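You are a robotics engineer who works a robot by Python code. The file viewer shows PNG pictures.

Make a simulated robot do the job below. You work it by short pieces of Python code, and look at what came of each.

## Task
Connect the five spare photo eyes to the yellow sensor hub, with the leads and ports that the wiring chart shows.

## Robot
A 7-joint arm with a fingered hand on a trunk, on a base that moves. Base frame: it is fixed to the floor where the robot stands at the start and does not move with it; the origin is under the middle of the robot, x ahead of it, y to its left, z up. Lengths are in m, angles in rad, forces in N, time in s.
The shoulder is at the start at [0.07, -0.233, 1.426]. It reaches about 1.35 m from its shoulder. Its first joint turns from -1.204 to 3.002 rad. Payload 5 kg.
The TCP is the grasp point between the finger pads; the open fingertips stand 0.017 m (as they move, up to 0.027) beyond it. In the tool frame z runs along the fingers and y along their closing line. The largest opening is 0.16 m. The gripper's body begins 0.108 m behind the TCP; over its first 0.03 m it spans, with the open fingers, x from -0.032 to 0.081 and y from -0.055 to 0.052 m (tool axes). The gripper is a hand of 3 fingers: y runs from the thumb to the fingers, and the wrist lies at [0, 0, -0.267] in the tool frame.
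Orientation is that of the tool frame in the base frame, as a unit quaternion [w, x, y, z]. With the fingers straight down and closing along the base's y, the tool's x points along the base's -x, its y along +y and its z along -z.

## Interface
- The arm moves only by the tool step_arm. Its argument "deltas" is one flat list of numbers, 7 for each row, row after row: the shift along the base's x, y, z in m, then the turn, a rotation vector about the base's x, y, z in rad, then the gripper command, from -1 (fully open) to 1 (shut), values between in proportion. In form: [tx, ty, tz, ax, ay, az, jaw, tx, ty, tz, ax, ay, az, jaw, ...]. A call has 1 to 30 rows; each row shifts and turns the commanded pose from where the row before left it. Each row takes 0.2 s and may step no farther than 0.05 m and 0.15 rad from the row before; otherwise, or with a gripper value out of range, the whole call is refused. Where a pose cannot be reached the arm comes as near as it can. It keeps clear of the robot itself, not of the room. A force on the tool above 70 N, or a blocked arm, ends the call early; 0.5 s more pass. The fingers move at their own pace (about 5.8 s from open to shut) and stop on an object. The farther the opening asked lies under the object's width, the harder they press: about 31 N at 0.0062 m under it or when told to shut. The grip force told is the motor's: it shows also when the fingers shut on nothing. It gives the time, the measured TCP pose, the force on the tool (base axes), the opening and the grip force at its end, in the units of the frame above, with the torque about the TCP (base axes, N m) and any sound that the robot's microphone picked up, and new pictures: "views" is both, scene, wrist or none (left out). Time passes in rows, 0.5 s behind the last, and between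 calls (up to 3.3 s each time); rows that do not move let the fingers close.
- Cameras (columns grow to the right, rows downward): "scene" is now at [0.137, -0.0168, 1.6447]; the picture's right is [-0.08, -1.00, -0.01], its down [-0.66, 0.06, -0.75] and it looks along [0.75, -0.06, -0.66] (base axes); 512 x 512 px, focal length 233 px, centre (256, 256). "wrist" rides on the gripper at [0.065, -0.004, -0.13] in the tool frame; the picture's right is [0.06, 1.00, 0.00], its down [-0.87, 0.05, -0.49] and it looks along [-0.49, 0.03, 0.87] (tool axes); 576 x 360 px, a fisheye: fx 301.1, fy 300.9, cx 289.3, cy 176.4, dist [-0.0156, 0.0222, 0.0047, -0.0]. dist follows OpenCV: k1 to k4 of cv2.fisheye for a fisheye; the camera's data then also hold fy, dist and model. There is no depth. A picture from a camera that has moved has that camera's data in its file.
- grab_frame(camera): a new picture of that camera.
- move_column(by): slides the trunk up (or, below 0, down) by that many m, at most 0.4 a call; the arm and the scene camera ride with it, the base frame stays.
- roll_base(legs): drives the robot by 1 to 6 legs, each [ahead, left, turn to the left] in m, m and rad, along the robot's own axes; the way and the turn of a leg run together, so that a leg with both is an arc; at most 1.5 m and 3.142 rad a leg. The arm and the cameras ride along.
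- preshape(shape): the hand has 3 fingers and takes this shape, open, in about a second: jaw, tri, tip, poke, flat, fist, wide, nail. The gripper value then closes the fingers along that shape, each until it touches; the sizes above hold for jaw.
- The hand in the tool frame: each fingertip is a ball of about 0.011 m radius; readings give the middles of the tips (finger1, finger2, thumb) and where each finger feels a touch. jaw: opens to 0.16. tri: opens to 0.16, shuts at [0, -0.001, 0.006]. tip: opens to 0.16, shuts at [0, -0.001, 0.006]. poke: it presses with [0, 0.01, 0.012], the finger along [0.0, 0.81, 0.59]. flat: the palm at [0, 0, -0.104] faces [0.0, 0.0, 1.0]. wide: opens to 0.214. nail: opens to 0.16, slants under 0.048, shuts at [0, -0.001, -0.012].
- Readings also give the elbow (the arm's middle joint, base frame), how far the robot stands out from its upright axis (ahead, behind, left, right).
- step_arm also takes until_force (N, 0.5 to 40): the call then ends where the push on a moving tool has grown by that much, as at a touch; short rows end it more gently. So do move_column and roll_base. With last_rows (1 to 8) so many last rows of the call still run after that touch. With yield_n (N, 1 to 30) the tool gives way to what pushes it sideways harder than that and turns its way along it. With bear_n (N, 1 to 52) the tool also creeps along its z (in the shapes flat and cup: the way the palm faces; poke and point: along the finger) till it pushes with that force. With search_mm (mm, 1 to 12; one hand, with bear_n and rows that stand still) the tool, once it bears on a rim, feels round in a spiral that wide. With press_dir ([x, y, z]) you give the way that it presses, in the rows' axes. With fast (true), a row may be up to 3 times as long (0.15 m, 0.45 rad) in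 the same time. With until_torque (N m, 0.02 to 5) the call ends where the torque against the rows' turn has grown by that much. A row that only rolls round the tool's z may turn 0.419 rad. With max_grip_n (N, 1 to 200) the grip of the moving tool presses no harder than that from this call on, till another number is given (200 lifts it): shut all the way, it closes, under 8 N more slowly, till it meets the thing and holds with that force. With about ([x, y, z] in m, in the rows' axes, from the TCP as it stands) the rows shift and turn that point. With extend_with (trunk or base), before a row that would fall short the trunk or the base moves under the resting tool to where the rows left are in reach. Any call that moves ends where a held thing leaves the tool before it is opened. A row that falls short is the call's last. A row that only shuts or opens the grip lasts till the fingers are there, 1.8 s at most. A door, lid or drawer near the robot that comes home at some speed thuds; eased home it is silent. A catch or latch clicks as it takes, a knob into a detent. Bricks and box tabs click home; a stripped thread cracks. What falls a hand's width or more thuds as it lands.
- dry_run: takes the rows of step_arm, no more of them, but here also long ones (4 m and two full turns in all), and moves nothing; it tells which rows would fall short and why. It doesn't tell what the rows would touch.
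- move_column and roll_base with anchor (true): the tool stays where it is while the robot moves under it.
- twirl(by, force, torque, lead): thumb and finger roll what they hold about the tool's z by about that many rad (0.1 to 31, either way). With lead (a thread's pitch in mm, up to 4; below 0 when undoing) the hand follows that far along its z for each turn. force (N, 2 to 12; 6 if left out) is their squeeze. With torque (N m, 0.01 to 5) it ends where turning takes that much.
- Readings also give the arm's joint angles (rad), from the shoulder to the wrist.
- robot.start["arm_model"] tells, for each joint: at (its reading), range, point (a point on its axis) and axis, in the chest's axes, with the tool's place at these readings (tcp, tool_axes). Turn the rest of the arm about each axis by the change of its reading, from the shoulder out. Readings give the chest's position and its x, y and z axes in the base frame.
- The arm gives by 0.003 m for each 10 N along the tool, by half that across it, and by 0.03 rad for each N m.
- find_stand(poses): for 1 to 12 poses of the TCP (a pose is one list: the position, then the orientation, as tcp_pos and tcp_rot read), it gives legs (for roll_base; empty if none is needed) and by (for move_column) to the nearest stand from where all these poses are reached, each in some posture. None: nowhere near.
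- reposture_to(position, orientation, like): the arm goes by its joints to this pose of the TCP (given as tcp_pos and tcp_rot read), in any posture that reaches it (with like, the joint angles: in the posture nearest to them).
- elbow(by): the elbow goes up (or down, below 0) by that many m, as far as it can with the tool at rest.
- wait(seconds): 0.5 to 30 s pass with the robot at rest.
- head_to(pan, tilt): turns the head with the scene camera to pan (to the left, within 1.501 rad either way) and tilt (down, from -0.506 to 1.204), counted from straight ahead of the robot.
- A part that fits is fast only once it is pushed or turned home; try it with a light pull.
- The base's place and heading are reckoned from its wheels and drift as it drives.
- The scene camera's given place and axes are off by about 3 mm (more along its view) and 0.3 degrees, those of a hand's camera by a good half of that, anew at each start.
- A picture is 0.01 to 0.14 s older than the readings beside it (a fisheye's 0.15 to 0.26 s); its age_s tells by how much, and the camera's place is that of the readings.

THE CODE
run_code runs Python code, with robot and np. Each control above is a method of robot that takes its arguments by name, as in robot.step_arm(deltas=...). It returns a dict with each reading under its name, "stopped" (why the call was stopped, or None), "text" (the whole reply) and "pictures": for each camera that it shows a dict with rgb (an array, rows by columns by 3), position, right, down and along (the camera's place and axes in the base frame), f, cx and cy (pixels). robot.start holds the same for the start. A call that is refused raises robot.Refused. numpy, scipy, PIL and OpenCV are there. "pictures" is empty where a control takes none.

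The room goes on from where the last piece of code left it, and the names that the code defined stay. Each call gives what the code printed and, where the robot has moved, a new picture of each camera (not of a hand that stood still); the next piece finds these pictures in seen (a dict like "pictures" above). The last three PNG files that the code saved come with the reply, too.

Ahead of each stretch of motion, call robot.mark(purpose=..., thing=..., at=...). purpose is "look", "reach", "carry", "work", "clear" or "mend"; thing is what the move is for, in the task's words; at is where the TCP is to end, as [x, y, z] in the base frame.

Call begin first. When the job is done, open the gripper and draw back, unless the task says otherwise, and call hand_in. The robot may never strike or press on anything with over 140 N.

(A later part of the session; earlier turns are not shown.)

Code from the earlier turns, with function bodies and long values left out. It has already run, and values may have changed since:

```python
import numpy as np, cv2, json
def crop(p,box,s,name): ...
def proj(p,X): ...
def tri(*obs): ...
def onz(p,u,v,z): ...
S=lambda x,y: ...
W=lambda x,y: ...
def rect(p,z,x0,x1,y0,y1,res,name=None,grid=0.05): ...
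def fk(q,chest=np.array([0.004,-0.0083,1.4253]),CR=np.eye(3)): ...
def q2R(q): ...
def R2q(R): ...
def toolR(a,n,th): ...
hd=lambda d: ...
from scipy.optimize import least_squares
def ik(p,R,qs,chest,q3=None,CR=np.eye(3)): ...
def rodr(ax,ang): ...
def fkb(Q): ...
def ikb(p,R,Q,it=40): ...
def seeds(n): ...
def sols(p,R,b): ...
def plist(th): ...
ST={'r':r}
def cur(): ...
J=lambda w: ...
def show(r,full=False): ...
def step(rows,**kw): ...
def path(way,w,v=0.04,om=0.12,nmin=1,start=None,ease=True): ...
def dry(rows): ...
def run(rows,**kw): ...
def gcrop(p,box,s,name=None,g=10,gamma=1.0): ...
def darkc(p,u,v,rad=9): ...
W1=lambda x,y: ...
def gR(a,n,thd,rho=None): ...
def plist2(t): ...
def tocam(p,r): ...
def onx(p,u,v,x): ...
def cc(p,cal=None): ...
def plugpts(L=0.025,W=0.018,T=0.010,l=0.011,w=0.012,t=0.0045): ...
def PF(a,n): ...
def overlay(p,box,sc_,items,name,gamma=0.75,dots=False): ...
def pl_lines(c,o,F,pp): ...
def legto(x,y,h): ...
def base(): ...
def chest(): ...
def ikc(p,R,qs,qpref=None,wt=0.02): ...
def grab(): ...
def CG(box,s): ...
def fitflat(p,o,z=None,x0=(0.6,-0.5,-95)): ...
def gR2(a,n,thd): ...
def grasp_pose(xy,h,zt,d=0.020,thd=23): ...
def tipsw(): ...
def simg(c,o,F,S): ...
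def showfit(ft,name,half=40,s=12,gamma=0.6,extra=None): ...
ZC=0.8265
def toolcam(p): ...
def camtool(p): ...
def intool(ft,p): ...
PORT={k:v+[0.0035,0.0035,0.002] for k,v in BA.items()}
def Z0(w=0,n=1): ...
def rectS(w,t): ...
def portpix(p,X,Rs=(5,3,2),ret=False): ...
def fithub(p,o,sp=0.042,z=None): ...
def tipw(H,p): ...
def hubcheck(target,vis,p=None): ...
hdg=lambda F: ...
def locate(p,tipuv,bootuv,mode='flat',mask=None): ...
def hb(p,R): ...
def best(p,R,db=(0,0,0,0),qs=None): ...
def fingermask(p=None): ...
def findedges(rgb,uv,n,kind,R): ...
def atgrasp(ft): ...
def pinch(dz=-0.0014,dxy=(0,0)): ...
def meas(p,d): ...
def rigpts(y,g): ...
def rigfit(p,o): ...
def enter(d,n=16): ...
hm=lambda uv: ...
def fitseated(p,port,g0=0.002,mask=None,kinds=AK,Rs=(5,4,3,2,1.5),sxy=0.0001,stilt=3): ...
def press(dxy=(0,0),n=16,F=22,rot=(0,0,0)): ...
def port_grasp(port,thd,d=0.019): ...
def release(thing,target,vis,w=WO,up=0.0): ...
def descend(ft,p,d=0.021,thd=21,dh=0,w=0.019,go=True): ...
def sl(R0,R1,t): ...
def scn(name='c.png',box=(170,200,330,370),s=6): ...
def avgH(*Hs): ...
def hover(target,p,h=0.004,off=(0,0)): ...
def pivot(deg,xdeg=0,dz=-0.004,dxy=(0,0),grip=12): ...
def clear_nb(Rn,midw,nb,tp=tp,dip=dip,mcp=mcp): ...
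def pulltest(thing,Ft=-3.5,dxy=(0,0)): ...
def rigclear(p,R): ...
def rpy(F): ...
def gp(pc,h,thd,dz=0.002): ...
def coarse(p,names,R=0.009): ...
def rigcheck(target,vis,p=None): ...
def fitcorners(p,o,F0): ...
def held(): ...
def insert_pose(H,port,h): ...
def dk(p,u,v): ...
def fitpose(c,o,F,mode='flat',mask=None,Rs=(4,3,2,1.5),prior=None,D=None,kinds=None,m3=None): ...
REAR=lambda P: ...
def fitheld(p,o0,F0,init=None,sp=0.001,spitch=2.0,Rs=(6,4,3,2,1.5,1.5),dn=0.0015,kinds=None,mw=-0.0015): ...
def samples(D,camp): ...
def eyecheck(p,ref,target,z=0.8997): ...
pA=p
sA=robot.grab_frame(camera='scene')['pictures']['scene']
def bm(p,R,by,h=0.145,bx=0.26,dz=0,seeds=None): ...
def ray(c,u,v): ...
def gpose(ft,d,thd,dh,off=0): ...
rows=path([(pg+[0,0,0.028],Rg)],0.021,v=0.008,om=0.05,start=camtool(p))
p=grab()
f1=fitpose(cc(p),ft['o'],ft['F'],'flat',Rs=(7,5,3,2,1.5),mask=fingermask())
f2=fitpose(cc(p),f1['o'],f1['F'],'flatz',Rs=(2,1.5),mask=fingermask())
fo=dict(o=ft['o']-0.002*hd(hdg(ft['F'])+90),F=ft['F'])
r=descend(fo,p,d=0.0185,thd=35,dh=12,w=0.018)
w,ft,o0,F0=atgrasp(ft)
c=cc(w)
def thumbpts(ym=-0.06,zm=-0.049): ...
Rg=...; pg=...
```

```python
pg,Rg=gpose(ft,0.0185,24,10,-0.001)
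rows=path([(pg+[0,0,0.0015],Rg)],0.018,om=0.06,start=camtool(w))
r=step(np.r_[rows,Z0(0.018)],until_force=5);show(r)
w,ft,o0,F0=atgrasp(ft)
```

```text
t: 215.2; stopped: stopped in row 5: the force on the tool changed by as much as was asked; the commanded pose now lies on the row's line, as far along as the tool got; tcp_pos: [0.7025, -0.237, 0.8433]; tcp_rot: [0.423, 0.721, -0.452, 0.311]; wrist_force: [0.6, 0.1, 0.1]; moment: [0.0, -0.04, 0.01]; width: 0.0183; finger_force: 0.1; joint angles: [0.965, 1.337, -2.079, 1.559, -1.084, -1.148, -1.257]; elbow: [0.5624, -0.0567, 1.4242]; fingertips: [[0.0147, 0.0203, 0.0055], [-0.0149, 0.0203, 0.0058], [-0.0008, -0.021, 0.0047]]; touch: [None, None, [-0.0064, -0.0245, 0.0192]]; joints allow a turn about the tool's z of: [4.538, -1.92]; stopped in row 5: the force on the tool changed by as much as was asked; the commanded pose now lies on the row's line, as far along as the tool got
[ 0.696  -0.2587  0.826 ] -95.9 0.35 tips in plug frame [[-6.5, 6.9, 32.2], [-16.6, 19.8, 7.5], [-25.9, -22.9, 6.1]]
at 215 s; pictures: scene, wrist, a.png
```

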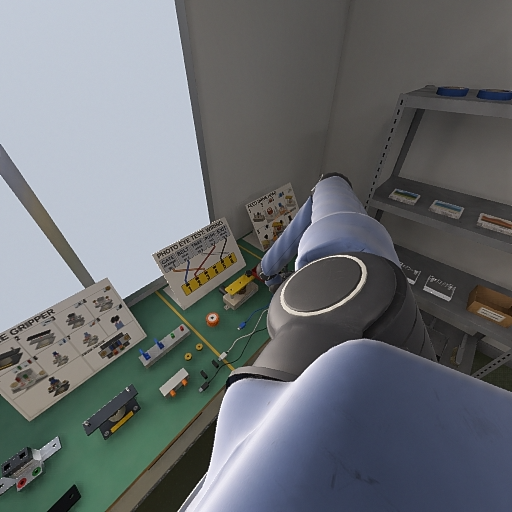

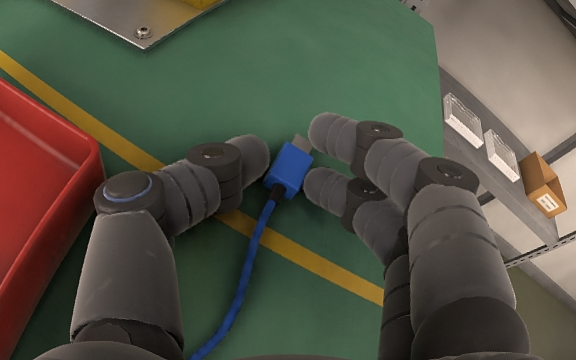

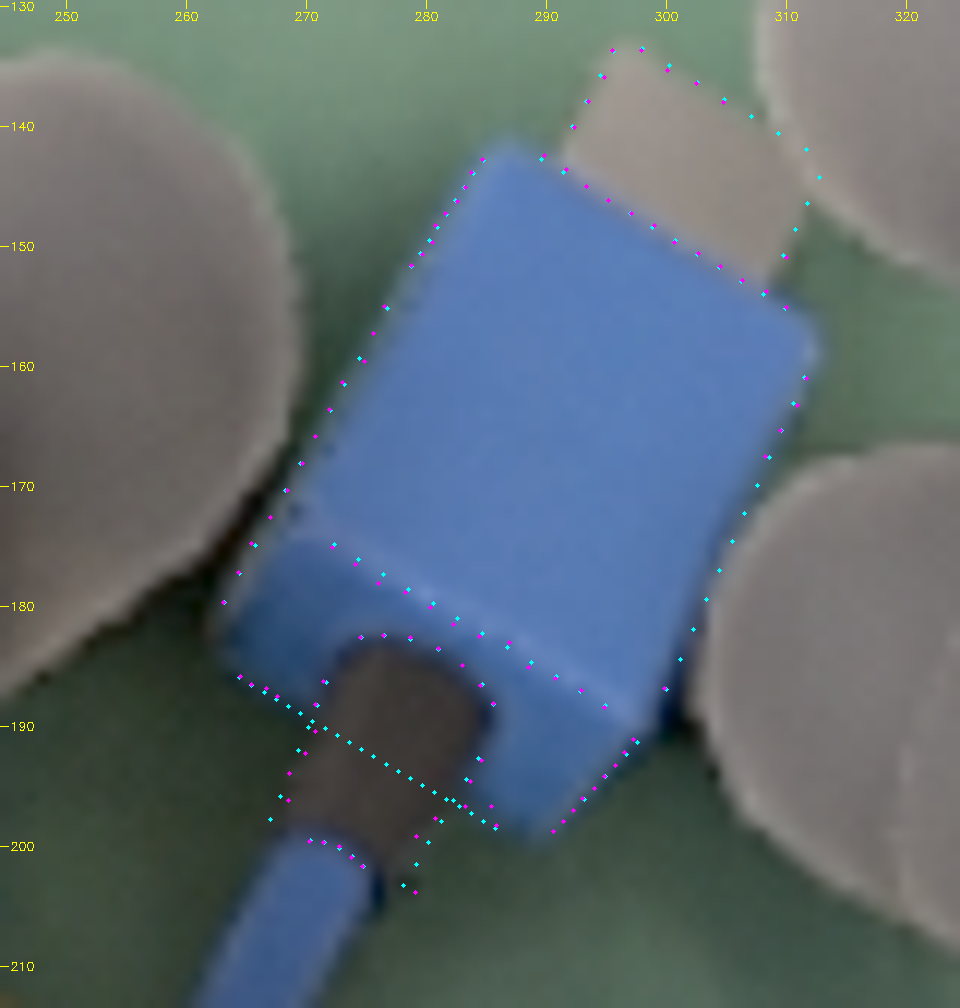

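```python
r=pinch(dz=-0.001,dxy=(-0.001,-0.003))
if held():
    robot.mark(purpose='carry',thing='blue lead, plug for port 1',at=(cur()[0]+[-0.005,-0.02,0.04]).tolist())
    r=step([[0,0,0.006,0,0,0,1],[-0.001,-0.002,0.01,0,0,0,1],[-0.002,-0.008,0.012,0,0,0,1],[-0.002,-0.01,0.012,0,0,0,1],[0,0,0,0,0,0,1]]);show(r)
    p=grab();H=fitheld(p,o0+F0[:,0]*-0.002,F0,sp=0.002);showfit(H,'a.png')
```

```text
[-0.2, 0.1, 0.3] 8.1 [[0.0151, 0.0038, 0.004], [-0.0147, 0.0185, 0.0075], [-0.0002, -0.0155, 0.0043]]
t: 218.6; stopped: None; tcp_pos: [0.7011, -0.2409, 0.8409]; tcp_rot: [0.424, 0.721, -0.452, 0.308]; wrist_force: [2.4, 0.5, 4.0]; moment: [-0.02, 0.02, 0.02]; width: 0.0051; finger_force: 27.3; joint angles: [0.965, 1.34, -2.086, 1.552, -1.058, -1.145, -1.278]; elbow: [0.5579, -0.0567, 1.4246]; mean force: [0.95, -0.15, 2.58]; fingertips: [[0.0156, 0.0, 0.001], [-0.0158, 0.0186, 0.0073], [-0.0001, -0.0128, 0.004]]; touch: [None, [-0.0135, 0.0124, 0.0073], [-0.0028, -0.0058, 0.0044]]; joints allow a turn about the tool's z of: [4.538, -1.92]
t: 220.0; stopped: None; tcp_pos: [0.6982, -0.2611, 0.8787]; tcp_rot: [0.424, 0.721, -0.453, 0.309]; wrist_force: [1.0, -0.4, 0.3]; moment: [0.03, -0.02, -0.04]; width: 0.0048; finger_force: 13.9; joint angles: [1.018, 1.433, -2.077, 1.609, -1.021, -1.161, -1.382]; elbow: [0.5231, -0.075, 1.4595]; fingertips: [[0.0156, 0.0, 0.001], [-0.0158, 0.0186, 0.0073], [-0.0001, -0.0128, 0.004]]; touch: [None, [-0.0111, 0.0121, 0.0065], [-0.0022, -0.0053, 0.0041]]; joints allow a turn about the tool's z of: [4.538, -1.745]
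rms 0.36 53 roll,pitch,yaw [-7.7 -0.6 -8.4] rear shift [-0.3  2.7  2. ] tip [0.     0.007  0.0341]
 fingertips in plug frame [[-12.0, -14.9, 24.3], [-16.1, 16.8, 5.6], [-18.5, -18.4, 5.2]]
at 220 s; pictures: scene, wrist, a.png
```

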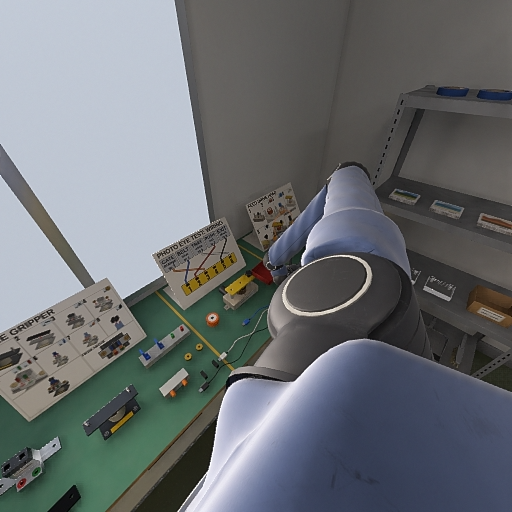

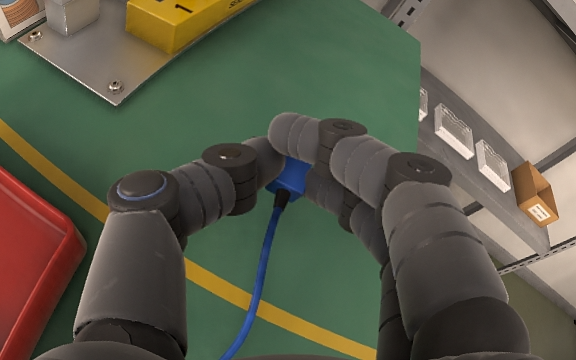

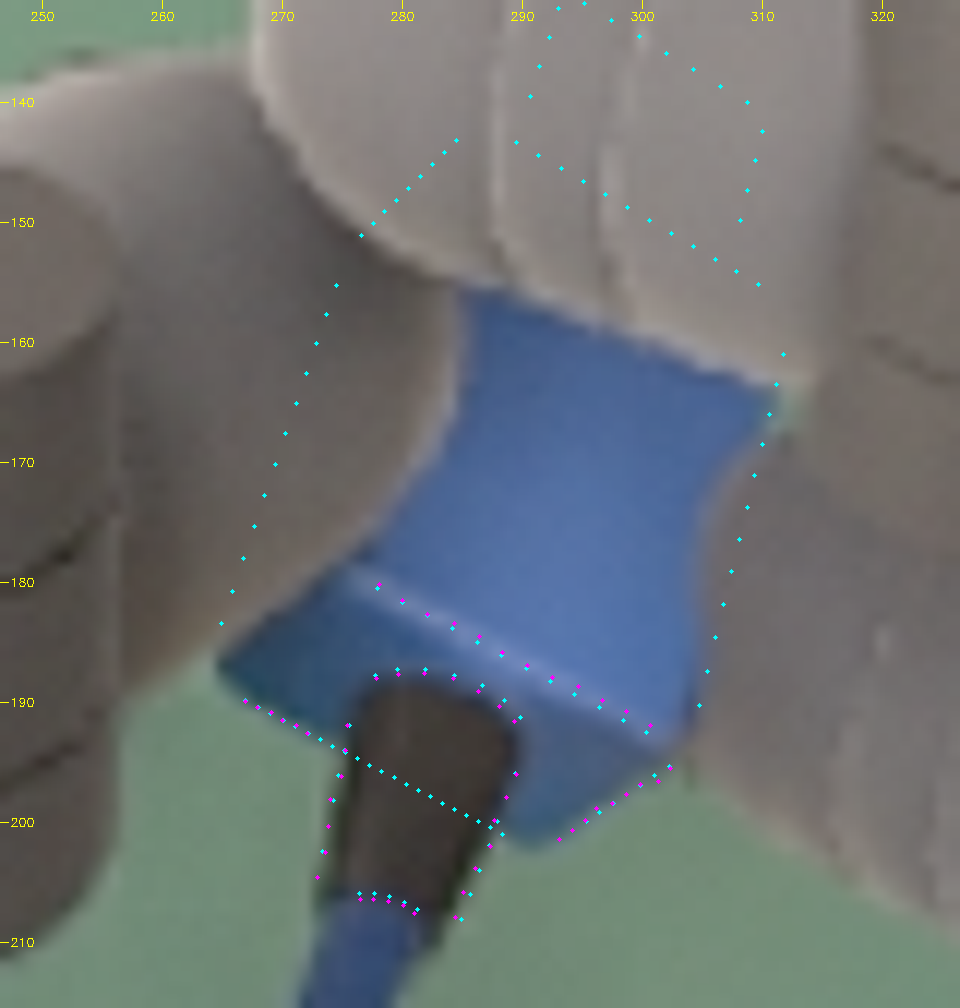

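```python
o0=o0+F0[:,0]*-0.0025
robot.mark(purpose='carry',thing='blue lead, plug for port 1',at=(cur()[0]+[0.012,-0.37,0]).tolist())
r=robot.roll_base(legs=[legto(0.266,0.32,0.148)]);ST['r']=r;show(r);print(r['robot x, y, heading'])
p=grab();sC=scn('c.png',box=(150,200,330,400),s=5)
```

```text
t: 223.7; stopped: None; tcp_pos: [0.7171, -0.6213, 0.8808]; tcp_rot: [0.425, 0.721, -0.453, 0.309]; wrist_force: [0.3, 0.4, 0.2]; moment: [0.0, 0.01, -0.01]; width: 0.0045; finger_force: 14.2; joint angles: [1.018, 1.433, -2.075, 1.611, -1.026, -1.162, -1.379]; elbow: [0.5425, -0.437, 1.4606]; fingertips: [[0.0156, 0.0, 0.001], [-0.0154, 0.0185, 0.0068], [-0.0001, -0.0128, 0.004]]; touch: [None, [-0.0107, 0.0109, 0.0073], [-0.0031, -0.0052, 0.005]]
[0.2715, 0.3185, 0.152]
at 224 s; pictures: scene, wrist, c.png
```

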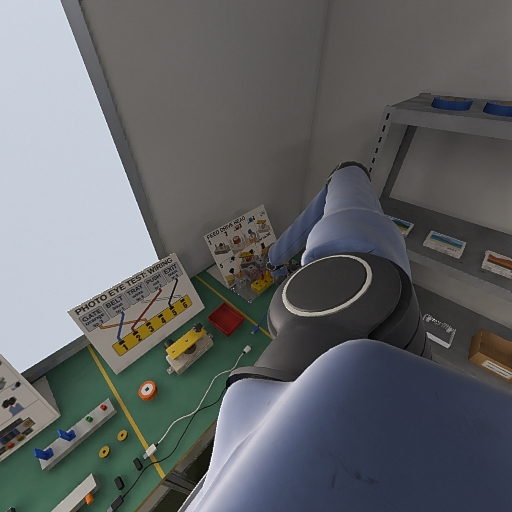

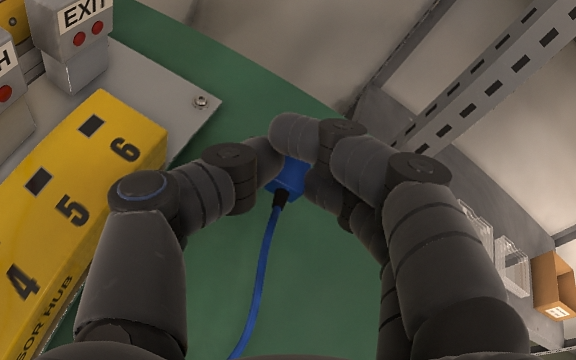

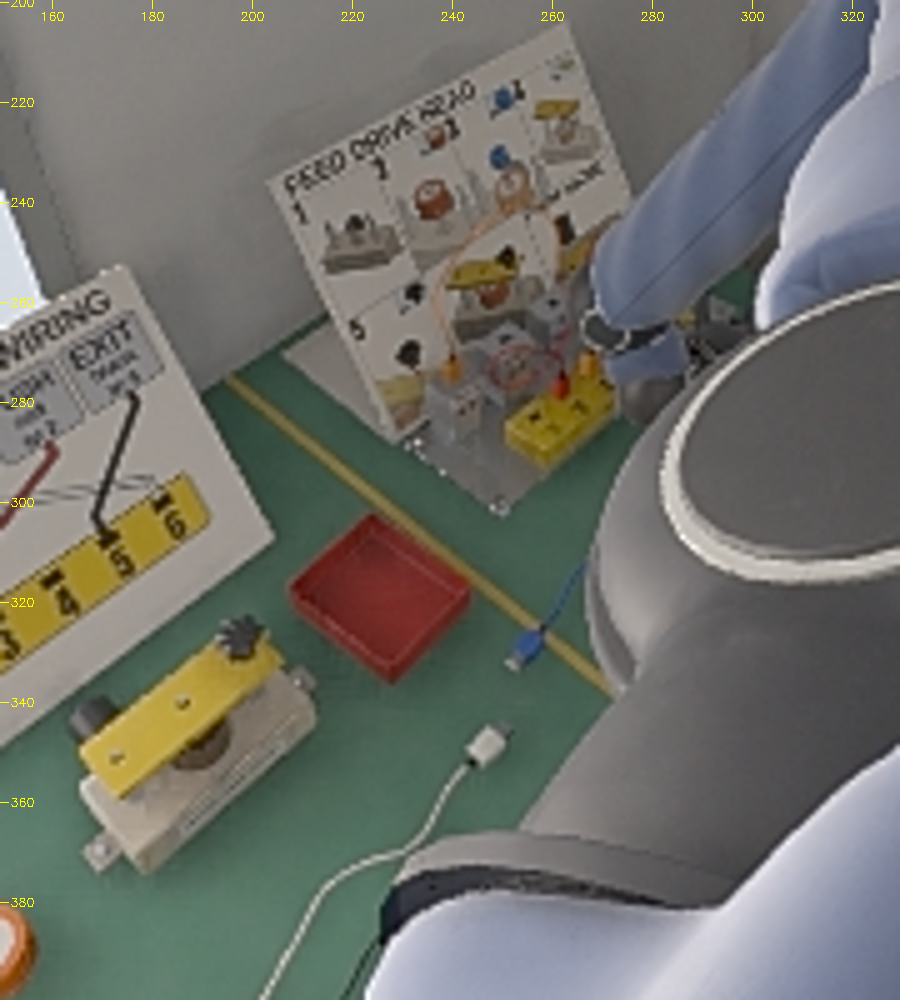

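```python
print(onz(sC,253,331,ZC),onz(sC,257.5,325.5,ZC))
H1=fitheld(p,o0,F0,init=(H['o'],H['F']),sp=0.002);H=avgH(H,H1)
print(coarse(p,('p5','p6'),R=0.02))
gcrop(pA,(170,170,330,360),6,'a.png',gamma=0.6)
gcrop(sA,(205,240,270,300),16,'b.png',g=5,gamma=0.7)
gcrop(sC,(225,230,290,290),16,'c.png',g=5,gamma=0.7)
```

```text
[ 0.7039 -0.1866  0.8265] [ 0.7037 -0.2201  0.8265]
rms 0.3 52 roll,pitch,yaw [-6.8  0.2 -6.7] rear shift [0.6 2.2 1.1] tip [-0.0014  0.0073  0.0352]
 fingertips in plug frame [[-13.2, -14.7, 25.6], [-16.4, 16.5, 6.9], [-19.6, -18.3, 6.5]]
[-0.001  0.001  0.   ]
at 224 s; pictures: a.png, b.png, c.png
```

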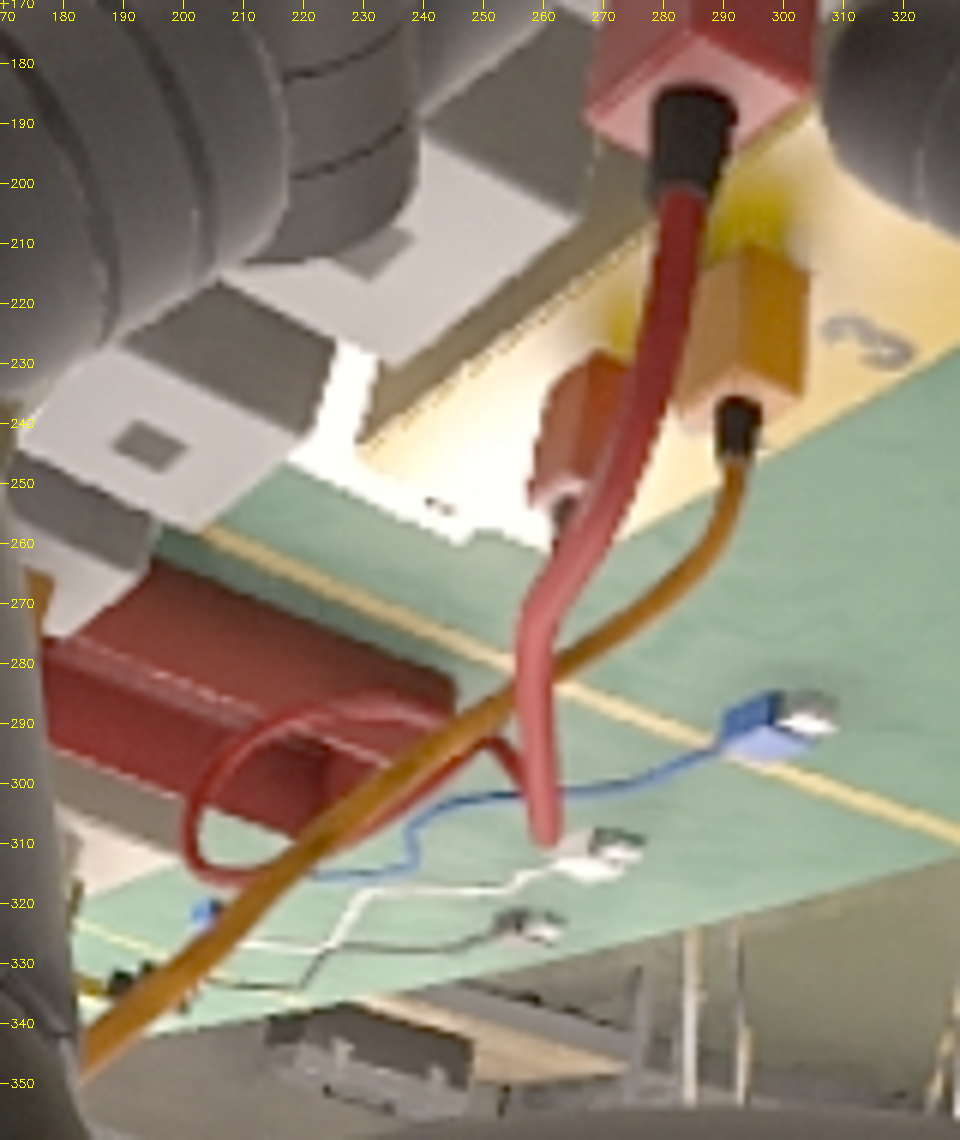

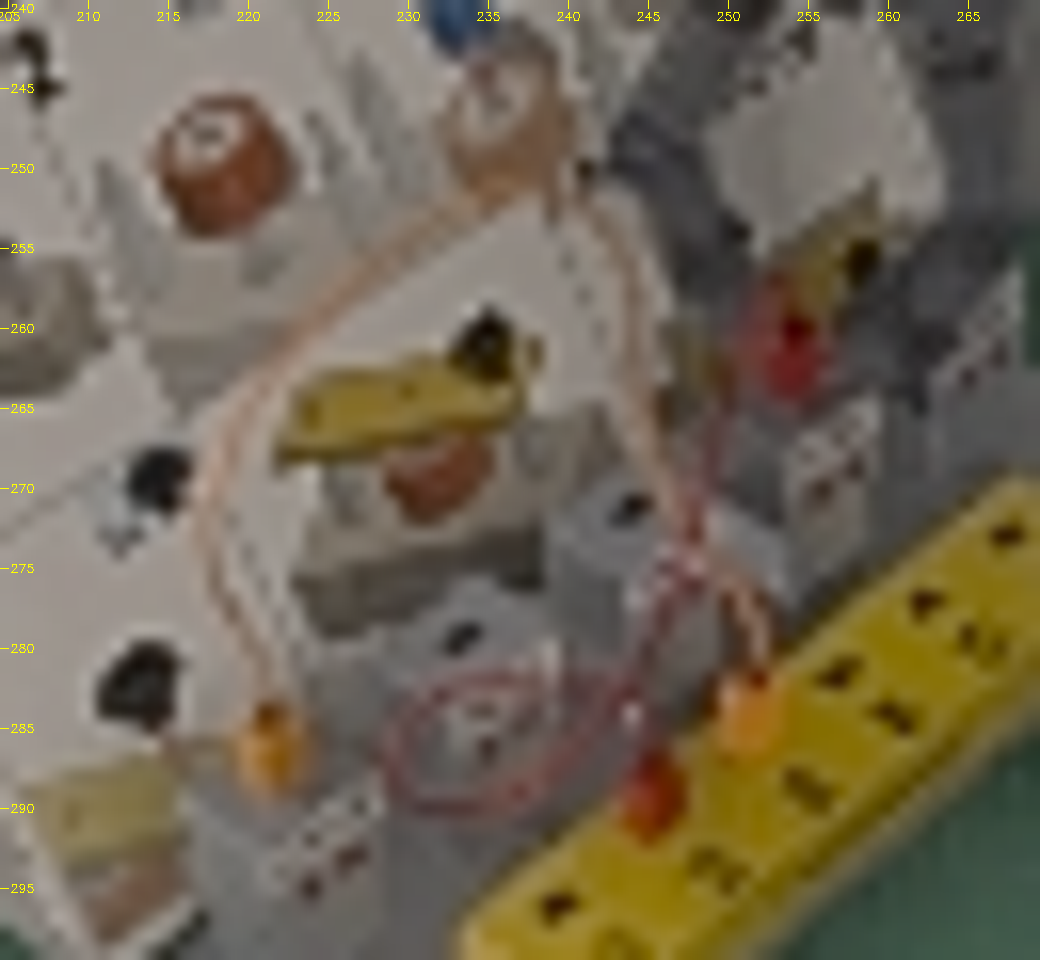

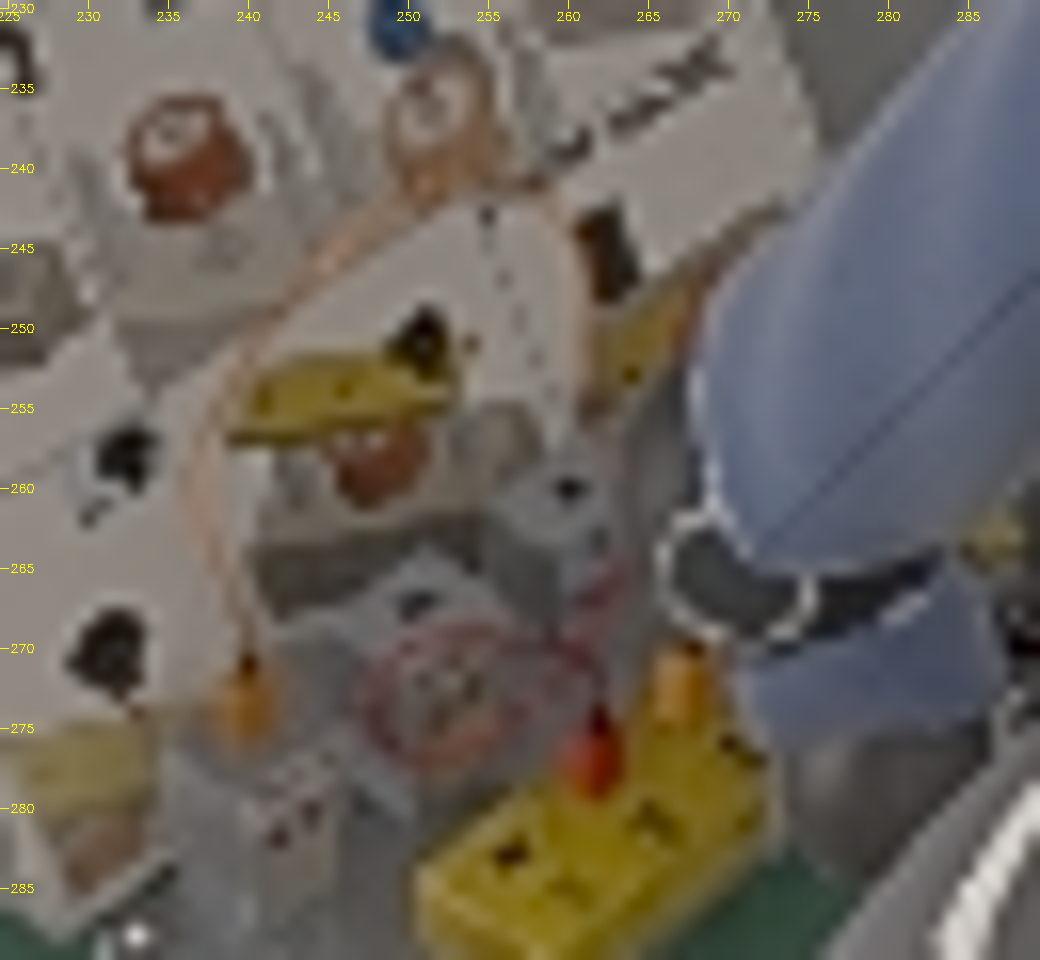

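```python
offs=np.mean([np.array(uv)-proj(sA,PORT[n]) for n,uv in (('p1',(239.4,296)),('p4',(257,281.5)),('p5',(262.3,277.2)),('p6',(267.3,272.8)),('BELT',(233.4,279.3)),('TRAY',(243.8,271.2)))],0);print(offs)
from scipy.interpolate import CubicSpline
def fitcable(P0,obs,fix=(0,-1),sm=30):
    P0=np.array(P0,float);n=len(P0);T=np.linspace(0,n-1,200)
    def cur_(x):
        P=P0.copy();P[1:-1]=x.reshape(-1,3);return P,CubicSpline(np.arange(n),P)(T)
    def f(x):
        P,X=cur_(x);e=[]
        for c,off,pts,rng in obs:
            uv=proj(c,X)+off;pts=np.array(pts,float)
            a,b=uv[:-1],uv[1:]
            for q,t0 in zip(pts[:,:2],pts[:,2]):
                tt=np.clip(((q-a)*(b-a)).sum(1)/((b-a)**2).sum(1),0,1);dd=np.linalg.norm(a+tt[:,None]*(b-a)-q,axis=1)+100*(abs(T[:-1]/(n-1)-t0)>0.13)
                e.append(dd.min()*rng)
        L=np.linalg.norm(np.diff(P,axis=0),axis=1)
        return np.r_[e,sm*np.diff(P,2,axis=0).ravel(),200*(L-L.mean())]
    s=least_squares(f,P0[1:-1].ravel(),x_scale=0.01,max_nfev=60);P,X=cur_(s.x);print('len',np.linalg.norm(np.diff(X,axis=0),axis=1).sum().round(3),s.cost);return P,X
b=lambda n:PORT[n]+[0,0,0.036]
R0_=[b('p2'),(0.846,-0.425,0.92),(0.86,-0.40,0.925),(0.875,-0.37,0.925),(0.86,-0.345,0.925),(0.84,-0.365,0.925),(0.84,-0.40,0.92),(0.85,-0.43,0.925),(0.855,-0.46,0.945),(0.865,-0.49,0.965),(0.88,-0.525,0.975),(0.892,-0.56,0.968),b('PUSH')]
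obsR=[(cc(pA),0,[(283,205,1),(280,230,.96),(270,255,.93),(259,275,.88),(259,295,.82),(261,310,.76),(256,299,.66),(251,293,.6),(240,299,.52),(228,309,.45),(210,316,.38),(202,313,.33),(202,302,.28),(210,293,.22),(222,288,.17),(235,287,.12),(244,290,.08)],0.5),
 (sA,offs,[(244,283.5,.05),(241,282.5,.1),(236,282,.16),(231.5,283,.22),(228.5,286.5,.28),(230,289.5,.34),(234,290,.4),(238.5,288,.46),(242,284,.54),(245,279.5,.62),(247.5,274.5,.7),(249,268,.78),(250,262,.86),(252,258,.93)],1)]
PR,XR=fitcable(R0_,obsR);print(PR.round(3))
O0=[b('p3'),(0.84,-0.48,0.925),(0.85,-0.48,0.955),(0.865,-0.49,0.985),(0.87,-0.50,1.015),(0.87,-0.485,1.045),(0.875,-0.455,1.055),(0.885,-0.42,1.055),(0.895,-0.39,1.045),(0.905,-0.365,1.025),(0.915,-0.355,0.995),(0.92,-0.357,0.965),b('GATE')]
obsO=[(cc(pA),0,[(292,250,.02),(288,261,.07),(275,272,.12),(258,284,.17),(235,300,.22),(210,321,.26),(185,346,.3)],0.5),
 (sA,offs,[(252,279,.03),(250,275.5,.09),(246,269,.17),(244,263,.24),(243.6,257,.3),(242,252.5,.36),(238,251,.43),(233,252.7,.5),(227,257,.57),(221.5,263,.66),(217.8,269.5,.75),(218,276,.85),(220.7,281,.94)],1)]
PO,XO=fitcable(O0,obsO);print(PO.round(3))
print({k:v.round(3) for k,v in PORT.items()})
```

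```text
[ 1.4279 -0.2772]
len 0.405 4.447208811287421
[[ 0.842 -0.439  0.892]
 [ 0.852 -0.43   0.92 ]
 [ 0.877 -0.411  0.924]
 [ 0.881 -0.381  0.938]
 [ 0.864 -0.354  0.938]
 [ 0.847 -0.378  0.924]
 [ 0.847 -0.411  0.918]
 [ 0.847 -0.442  0.93 ]
 [ 0.849 -0.469  0.95 ]
 [ 0.862 -0.5    0.954]
 [ 0.881 -0.527  0.957]
 [ 0.889 -0.56   0.957]
 [ 0.896 -0.584  0.936]]
len 0.379 1.8641000097190668
[[ 0.838 -0.481  0.892]
 [ 0.849 -0.491  0.918]
 [ 0.869 -0.489  0.943]
 [ 0.887 -0.497  0.967]
 [ 0.903 -0.511  0.991]
 [ 0.919 -0.516  1.017]
 [ 0.936 -0.493  1.028]
 [ 0.945 -0.464  1.024]
 [ 0.953 -0.435  1.015]
 [ 0.956 -0.407  1.001]
 [ 0.955 -0.382  0.982]
 [ 0.94  -0.368  0.959]
 [ 0.92  -0.36   0.936]]
{'p6': array([ 0.824, -0.606,  0.856]), 'p5': array([ 0.828, -0.564,  0.856]), 'p4': array([ 0.833, -0.523,  0.856]), 'p3': array([ 0.838, -0.481,  0.856]), 'p2': array([ 0.842, -0.439,  0.856]), 'TRAY': array([ 0.904, -0.509,  0.9  ]), 'scr': array([ 0.79 , -0.683,  0.822]), 'p1': array([ 0.847, -0.397,  0.856]), 'GATE': array([ 0.92, -0.36,  0.9 ]), 'BELT': array([ 0.912, -0.435,  0.9  ]), 'PUSH': array([ 0.896, -0.584,  0.9  ]), 'EXIT': array([ 0.888, -0.658,  0.9  ])}
at 224 s; pictures: none, as the robot has not moved
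```

```python
p,d,rv=rigcheck('p1',('p5','p6'),p)
p0,R0=camtool(p);pi_,Ri=insert_pose(H,PORT['p1'],0.032)
way=[(np.array([0.705,-0.585,0.925]),sl(R0,Ri,0.35)),(np.array([0.715,-0.49,0.945]),sl(R0,Ri,0.75)),(pi_+[-0.075,-0.01,0.005],Ri),(pi_,Ri)]
rows=path(way,0,v=0.02,om=0.09);t=dry(rows);print(len(rows),t,pi_)
if 'every row' in t:
    robot.mark(purpose='carry',thing='blue lead, plug for port 1',at=pi_.tolist())
    r=run(np.r_[rows,Z0()]);show(r)
    p=grab();gcrop(p,(0,0,576,360),2,'a.png',g=50,gamma=0.7);sC=scn('c.png',box=(190,220,330,370),s=6)
```

```text
rig [  0.8331  -0.5007   0.8573 173.8801] 0.17 ['p5', 'p6'] tip-port mm [-131.7 -257.8    9. ] rot [-71.5  68.2  69.5]
28 every row is in reach
fingertips at the last pose, as now bent (base frame): [[0.819, -0.409, 0.912], [0.84, -0.381, 0.917], [0.837, -0.415, 0.92]] [ 0.8302 -0.4021  0.9213]
t: 229.9; stopped: None; tcp_pos: [0.8289, -0.4017, 0.9199]; tcp_rot: [0.227, -0.195, 0.952, -0.062]; wrist_force: [0.7, -0.6, -0.1]; moment: [-0.06, 0.0, 0.02]; width: 0.0026; finger_force: 13.6; joint angles: [1.436, 1.824, -2.171, 1.89, -0.375, -0.26, -0.372]; elbow: [0.3461, -0.4646, 1.5228]; fingertips: [[0.0153, -0.0005, 0.0014], [-0.0147, 0.0191, 0.0071], [-0.0001, -0.0128, 0.004]]; touch: [None, [-0.0111, 0.0112, 0.0072], [-0.002, -0.0045, 0.0042]]; joints allow a turn about the tool's z of: [3.84, -2.618]
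at 230 s; pictures: scene, wrist, a.png, c.png
```

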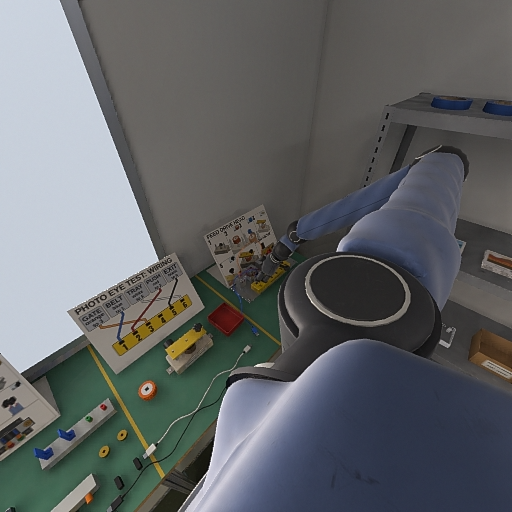

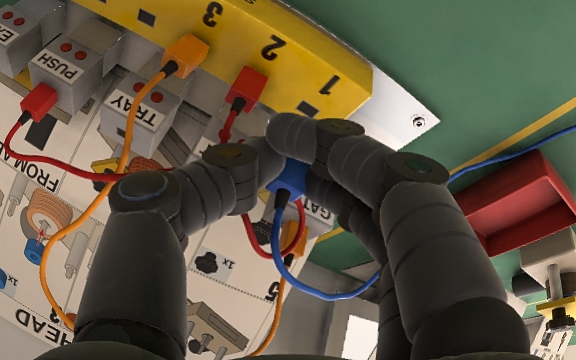

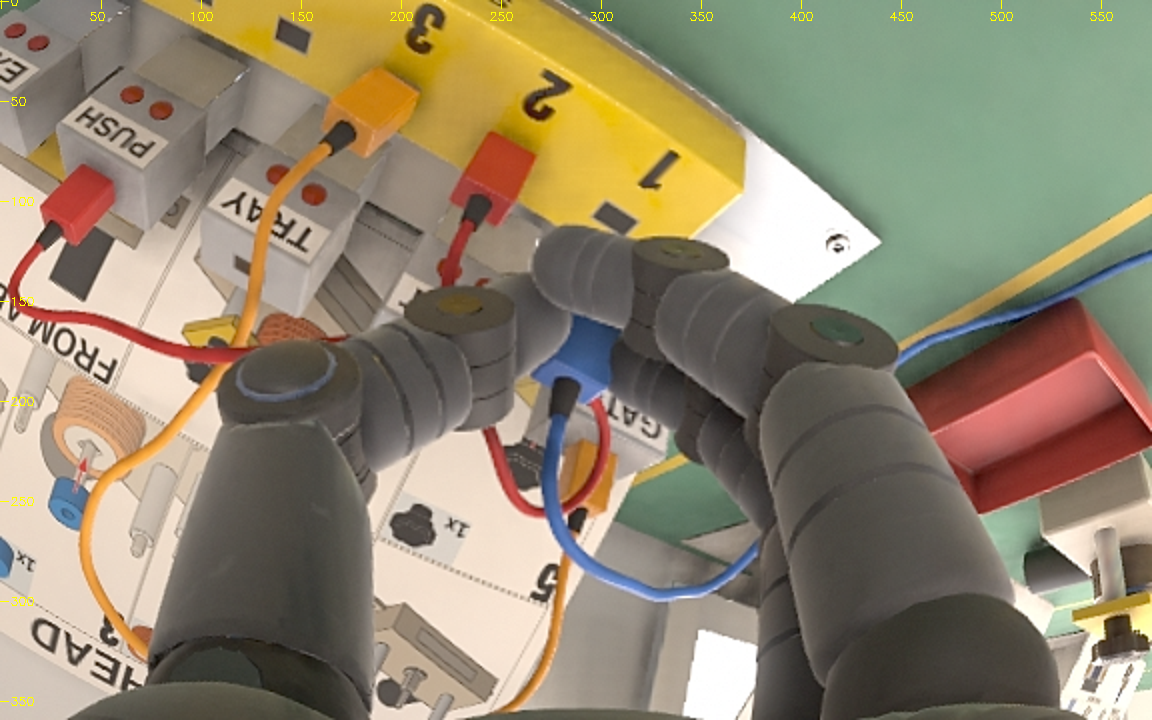

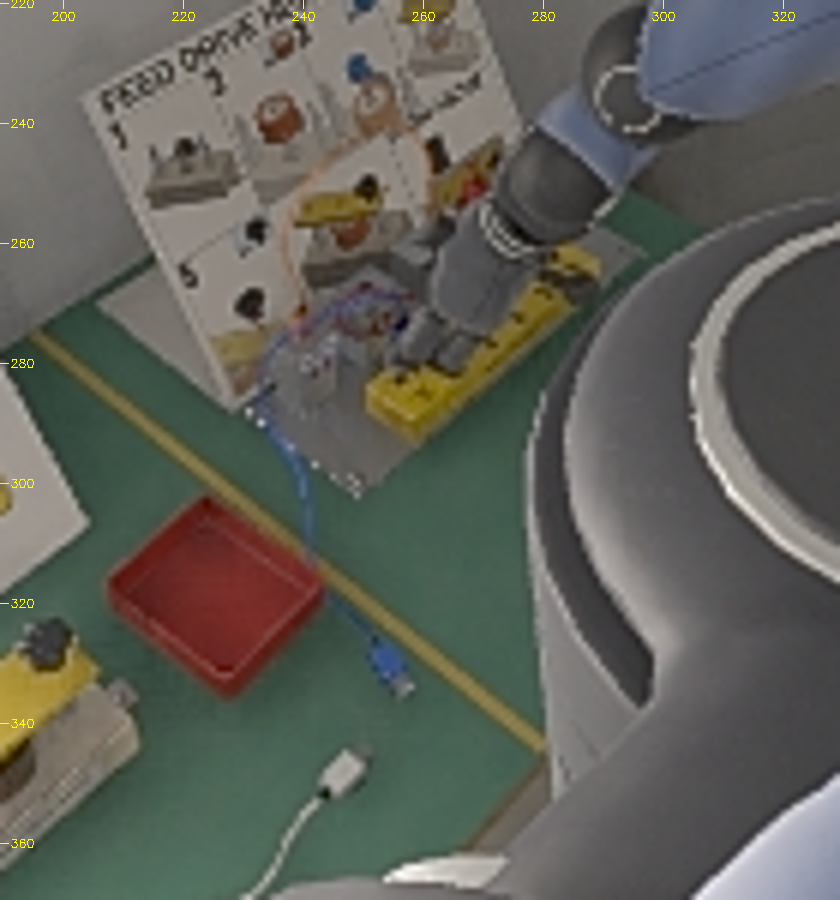

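```python
H1=fitheld(p,o0,F0,init=(H['o'],H['F']),sp=0.0015,spitch=4);H2=fitheld(grab(),o0,F0,init=(H1['o'],H1['F']),sp=0.0015,spitch=4);showfit(H2,'a.png')
print('old tip',H['o']+H['F']@[0.012,0,0])
p,d,rv=rigcheck('p1',('p1','p4'),p)
for n in ('p2','p3','PUSH'): fitseated(p,PORT[n],0,stilt=1)
```

```text
rms 0.51 52 roll,pitch,yaw [-5.2 -0.3 -7.4] rear shift [0.5 2.8 2. ] tip [-0.0005  0.0076  0.0345]
 fingertips in plug frame [[-12.6, -14.6, 24.4], [-15.8, 16.6, 6.1], [-19.2, -18.4, 6.0]]
rms 0.5 52 roll,pitch,yaw [-5.  -0.4 -7.4] rear shift [0.5 2.8 1.9] tip [-0.0005  0.0077  0.0346]
 fingertips in plug frame [[-12.6, -14.5, 24.5], [-15.8, 16.6, 6.1], [-19.2, -18.4, 6.2]]
old tip [-0.0007  0.0071  0.0347]
rig [  0.8353  -0.5002   0.8571 173.9167] 0.13 ['p1', 'p4'] tip-port mm [-2.6  0.  31.7] rot [ 0.   0.2 -0.2]
gap mm 0.3 pinch off xy [0.1 0.3] roll,pitch,yaw [ 1.   0.2 -1.1] rms 0.47 96
gap mm 1.8 pinch off xy [-0.5 -2.5] roll,pitch,yaw [-0.8  0.4  5.9] rms 0.27 98
gap mm 0.2 pinch off xy [-0.2 -0.4] roll,pitch,yaw [-0.  -0.   0.4] rms 0.39 91
at 230 s; pictures: a.png
```

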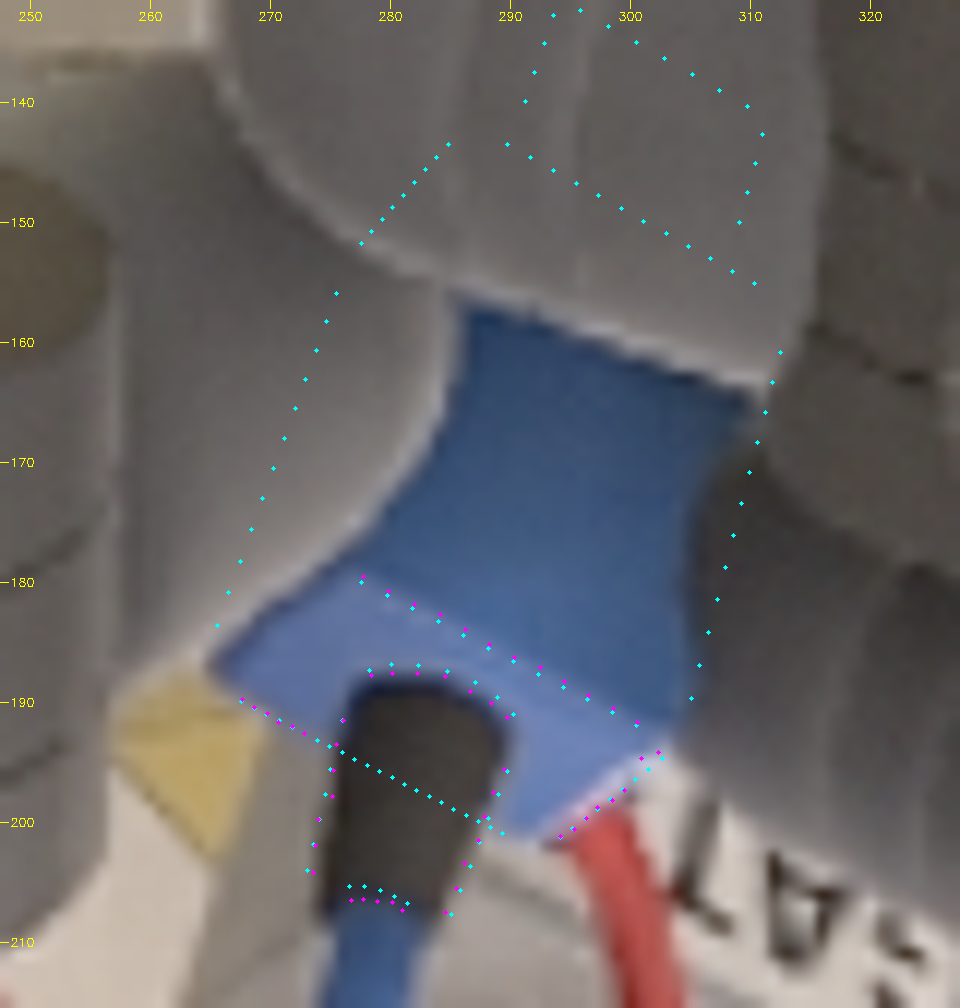

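```python
pP1=p
gcrop(p,(130,10,280,125),8,'a.png',gamma=0.8)
f=fitseated(p,PORT['p3'],0,stilt=3);showfit(f,'b.png')
Pk=dict(PORT)
_=rigcheck('p3',('p6','EXIT'),pA)
f=fitseated(pA,PORT['p3'],0,stilt=3,sxy=0.001);f2=fitseated(pA,PORT['p2'],0,stilt=3,sxy=0.001);showfit(f,'c.png')
PORT.update(Pk)
```

```text
gap mm 1.8 pinch off xy [-0.5 -2.5] roll,pitch,yaw [-1.1  0.4  6.1] rms 0.27 98
dropped p6 (np.float64(14.6), np.float64(6.9), 0.5)
rig [  0.8368  -0.5036   0.8562 173.75  ] 0.0 ['EXIT'] tip-port mm [  55.8 -105.7   32.2] rot [-6.1  9.6 94. ]
gap mm -1.4 pinch off xy [-0.6 -1. ] roll,pitch,yaw [4.9 0.5 4.7] rms 0.4 93
gap mm -1.3 pinch off xy [-0.1  0.6] roll,pitch,yaw [-3.2  1.3 -4. ] rms 0.56 83
at 230 s; pictures: a.png, b.png, c.png
```

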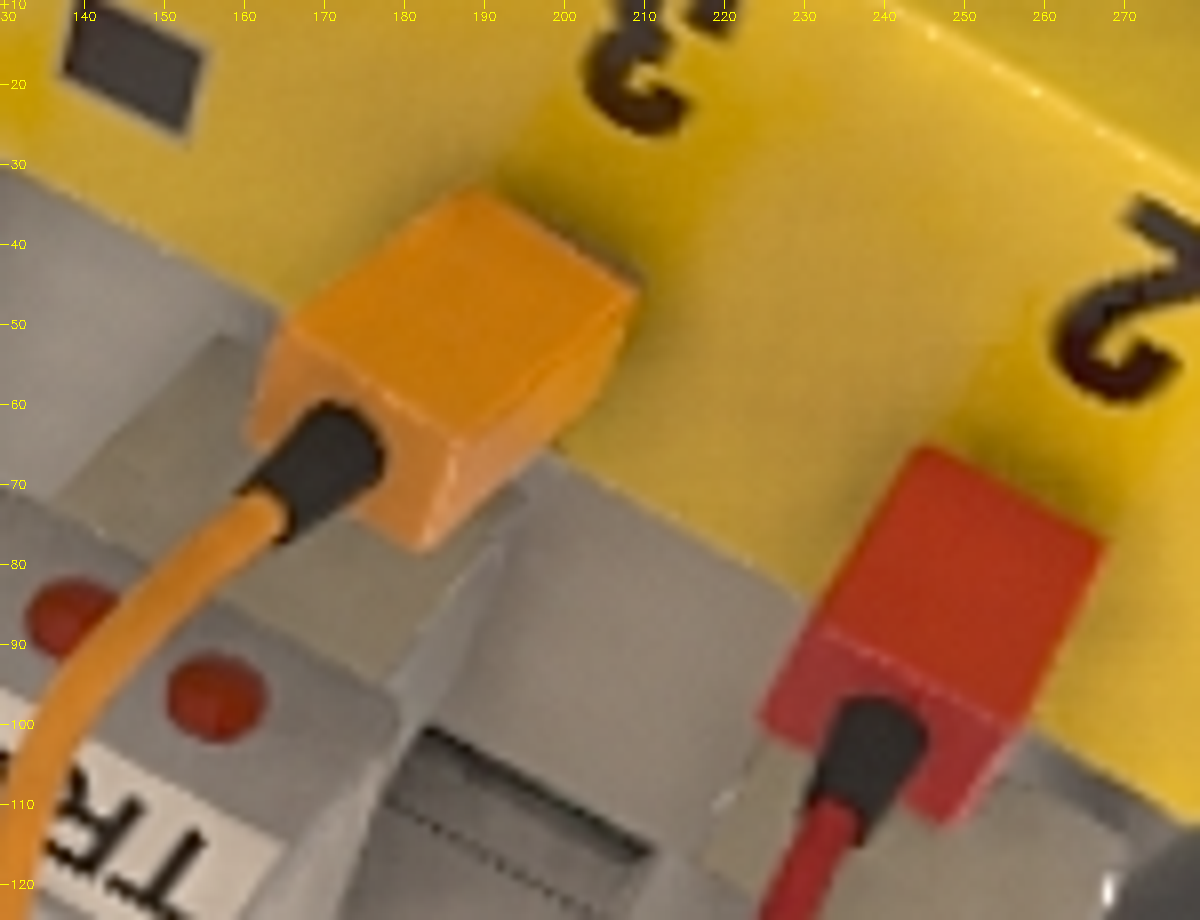

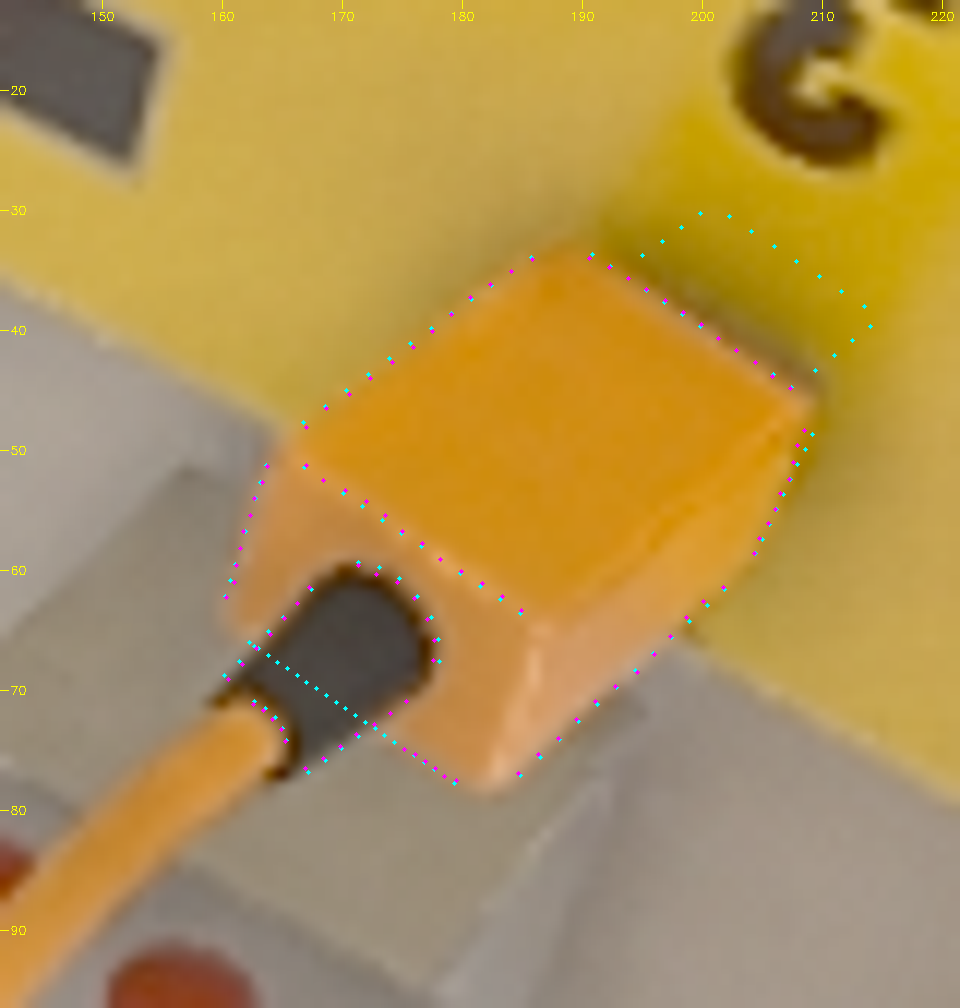

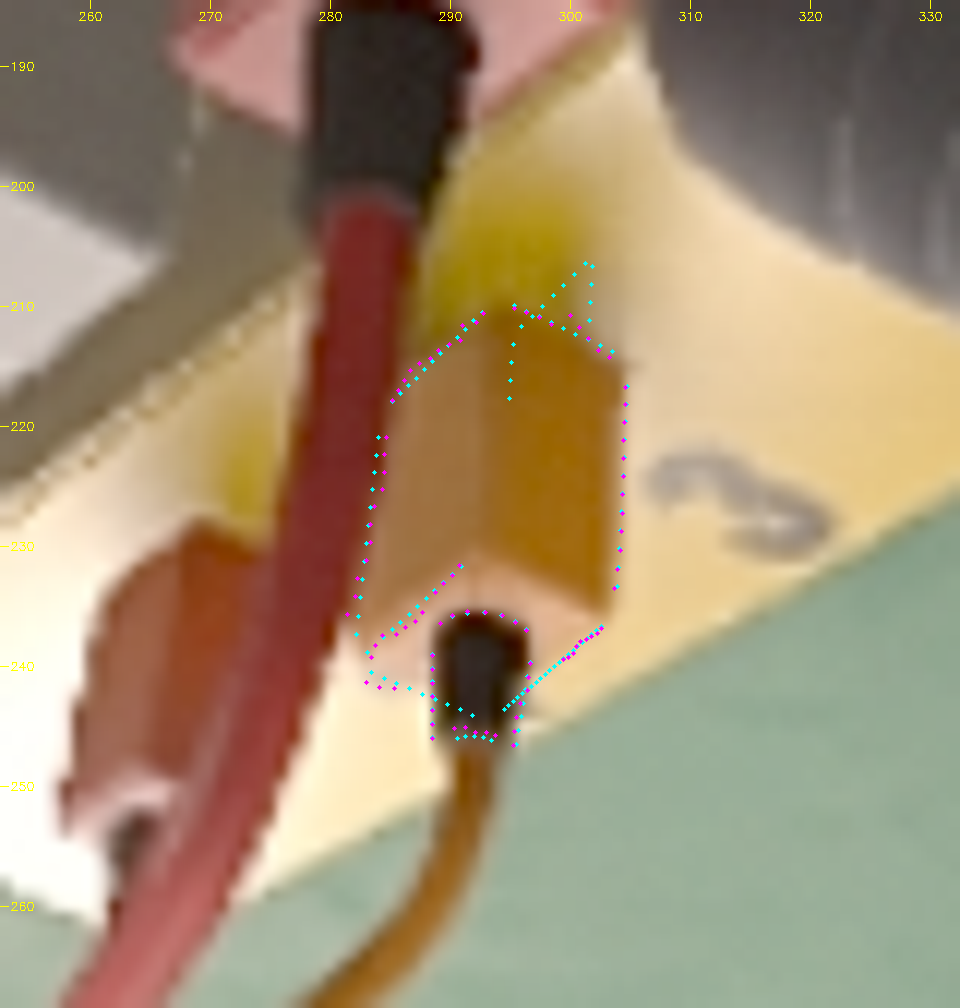

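```python
H=avgH(H,H2)
robot.mark(purpose='carry',thing='blue lead, plug for port 1',at=insert_pose(H,PORT['p1'],0.004)[0].tolist())
hover('p1',p)
p,d,rv=rigcheck('p1',('p4','p5'))
gcrop(p,(130,30,380,260),4,'a.png',g=20,gamma=0.7)
```

```text
t: 230.9; stopped: None; tcp_pos: [0.8329, -0.4019, 0.8917]; tcp_rot: [0.23, -0.186, 0.953, -0.065]; wrist_force: [-0.1, -0.2, -0.8]; moment: [-0.02, 0.0, 0.01]; width: 0.0026; finger_force: 14.1; joint angles: [1.356, 1.768, -2.187, 1.859, -0.267, -0.265, -0.34]; elbow: [0.3782, -0.4666, 1.5268]; fingertips: [[0.0153, -0.0005, 0.0014], [-0.015, 0.0189, 0.0079], [-0.0001, -0.0128, 0.004]]; touch: [None, [-0.0114, 0.0125, 0.0072], [-0.0021, -0.0049, 0.0043]]; joints allow a turn about the tool's z of: [3.84, -2.618]
rig [  0.8346  -0.5009   0.8564 173.8466] 0.07 ['p4', 'p5'] tip-port mm [ 0.5 -0.3  3.7] rot [ 0.1 -0.3  0. ]
at 231 s; pictures: scene, wrist, a.png
```

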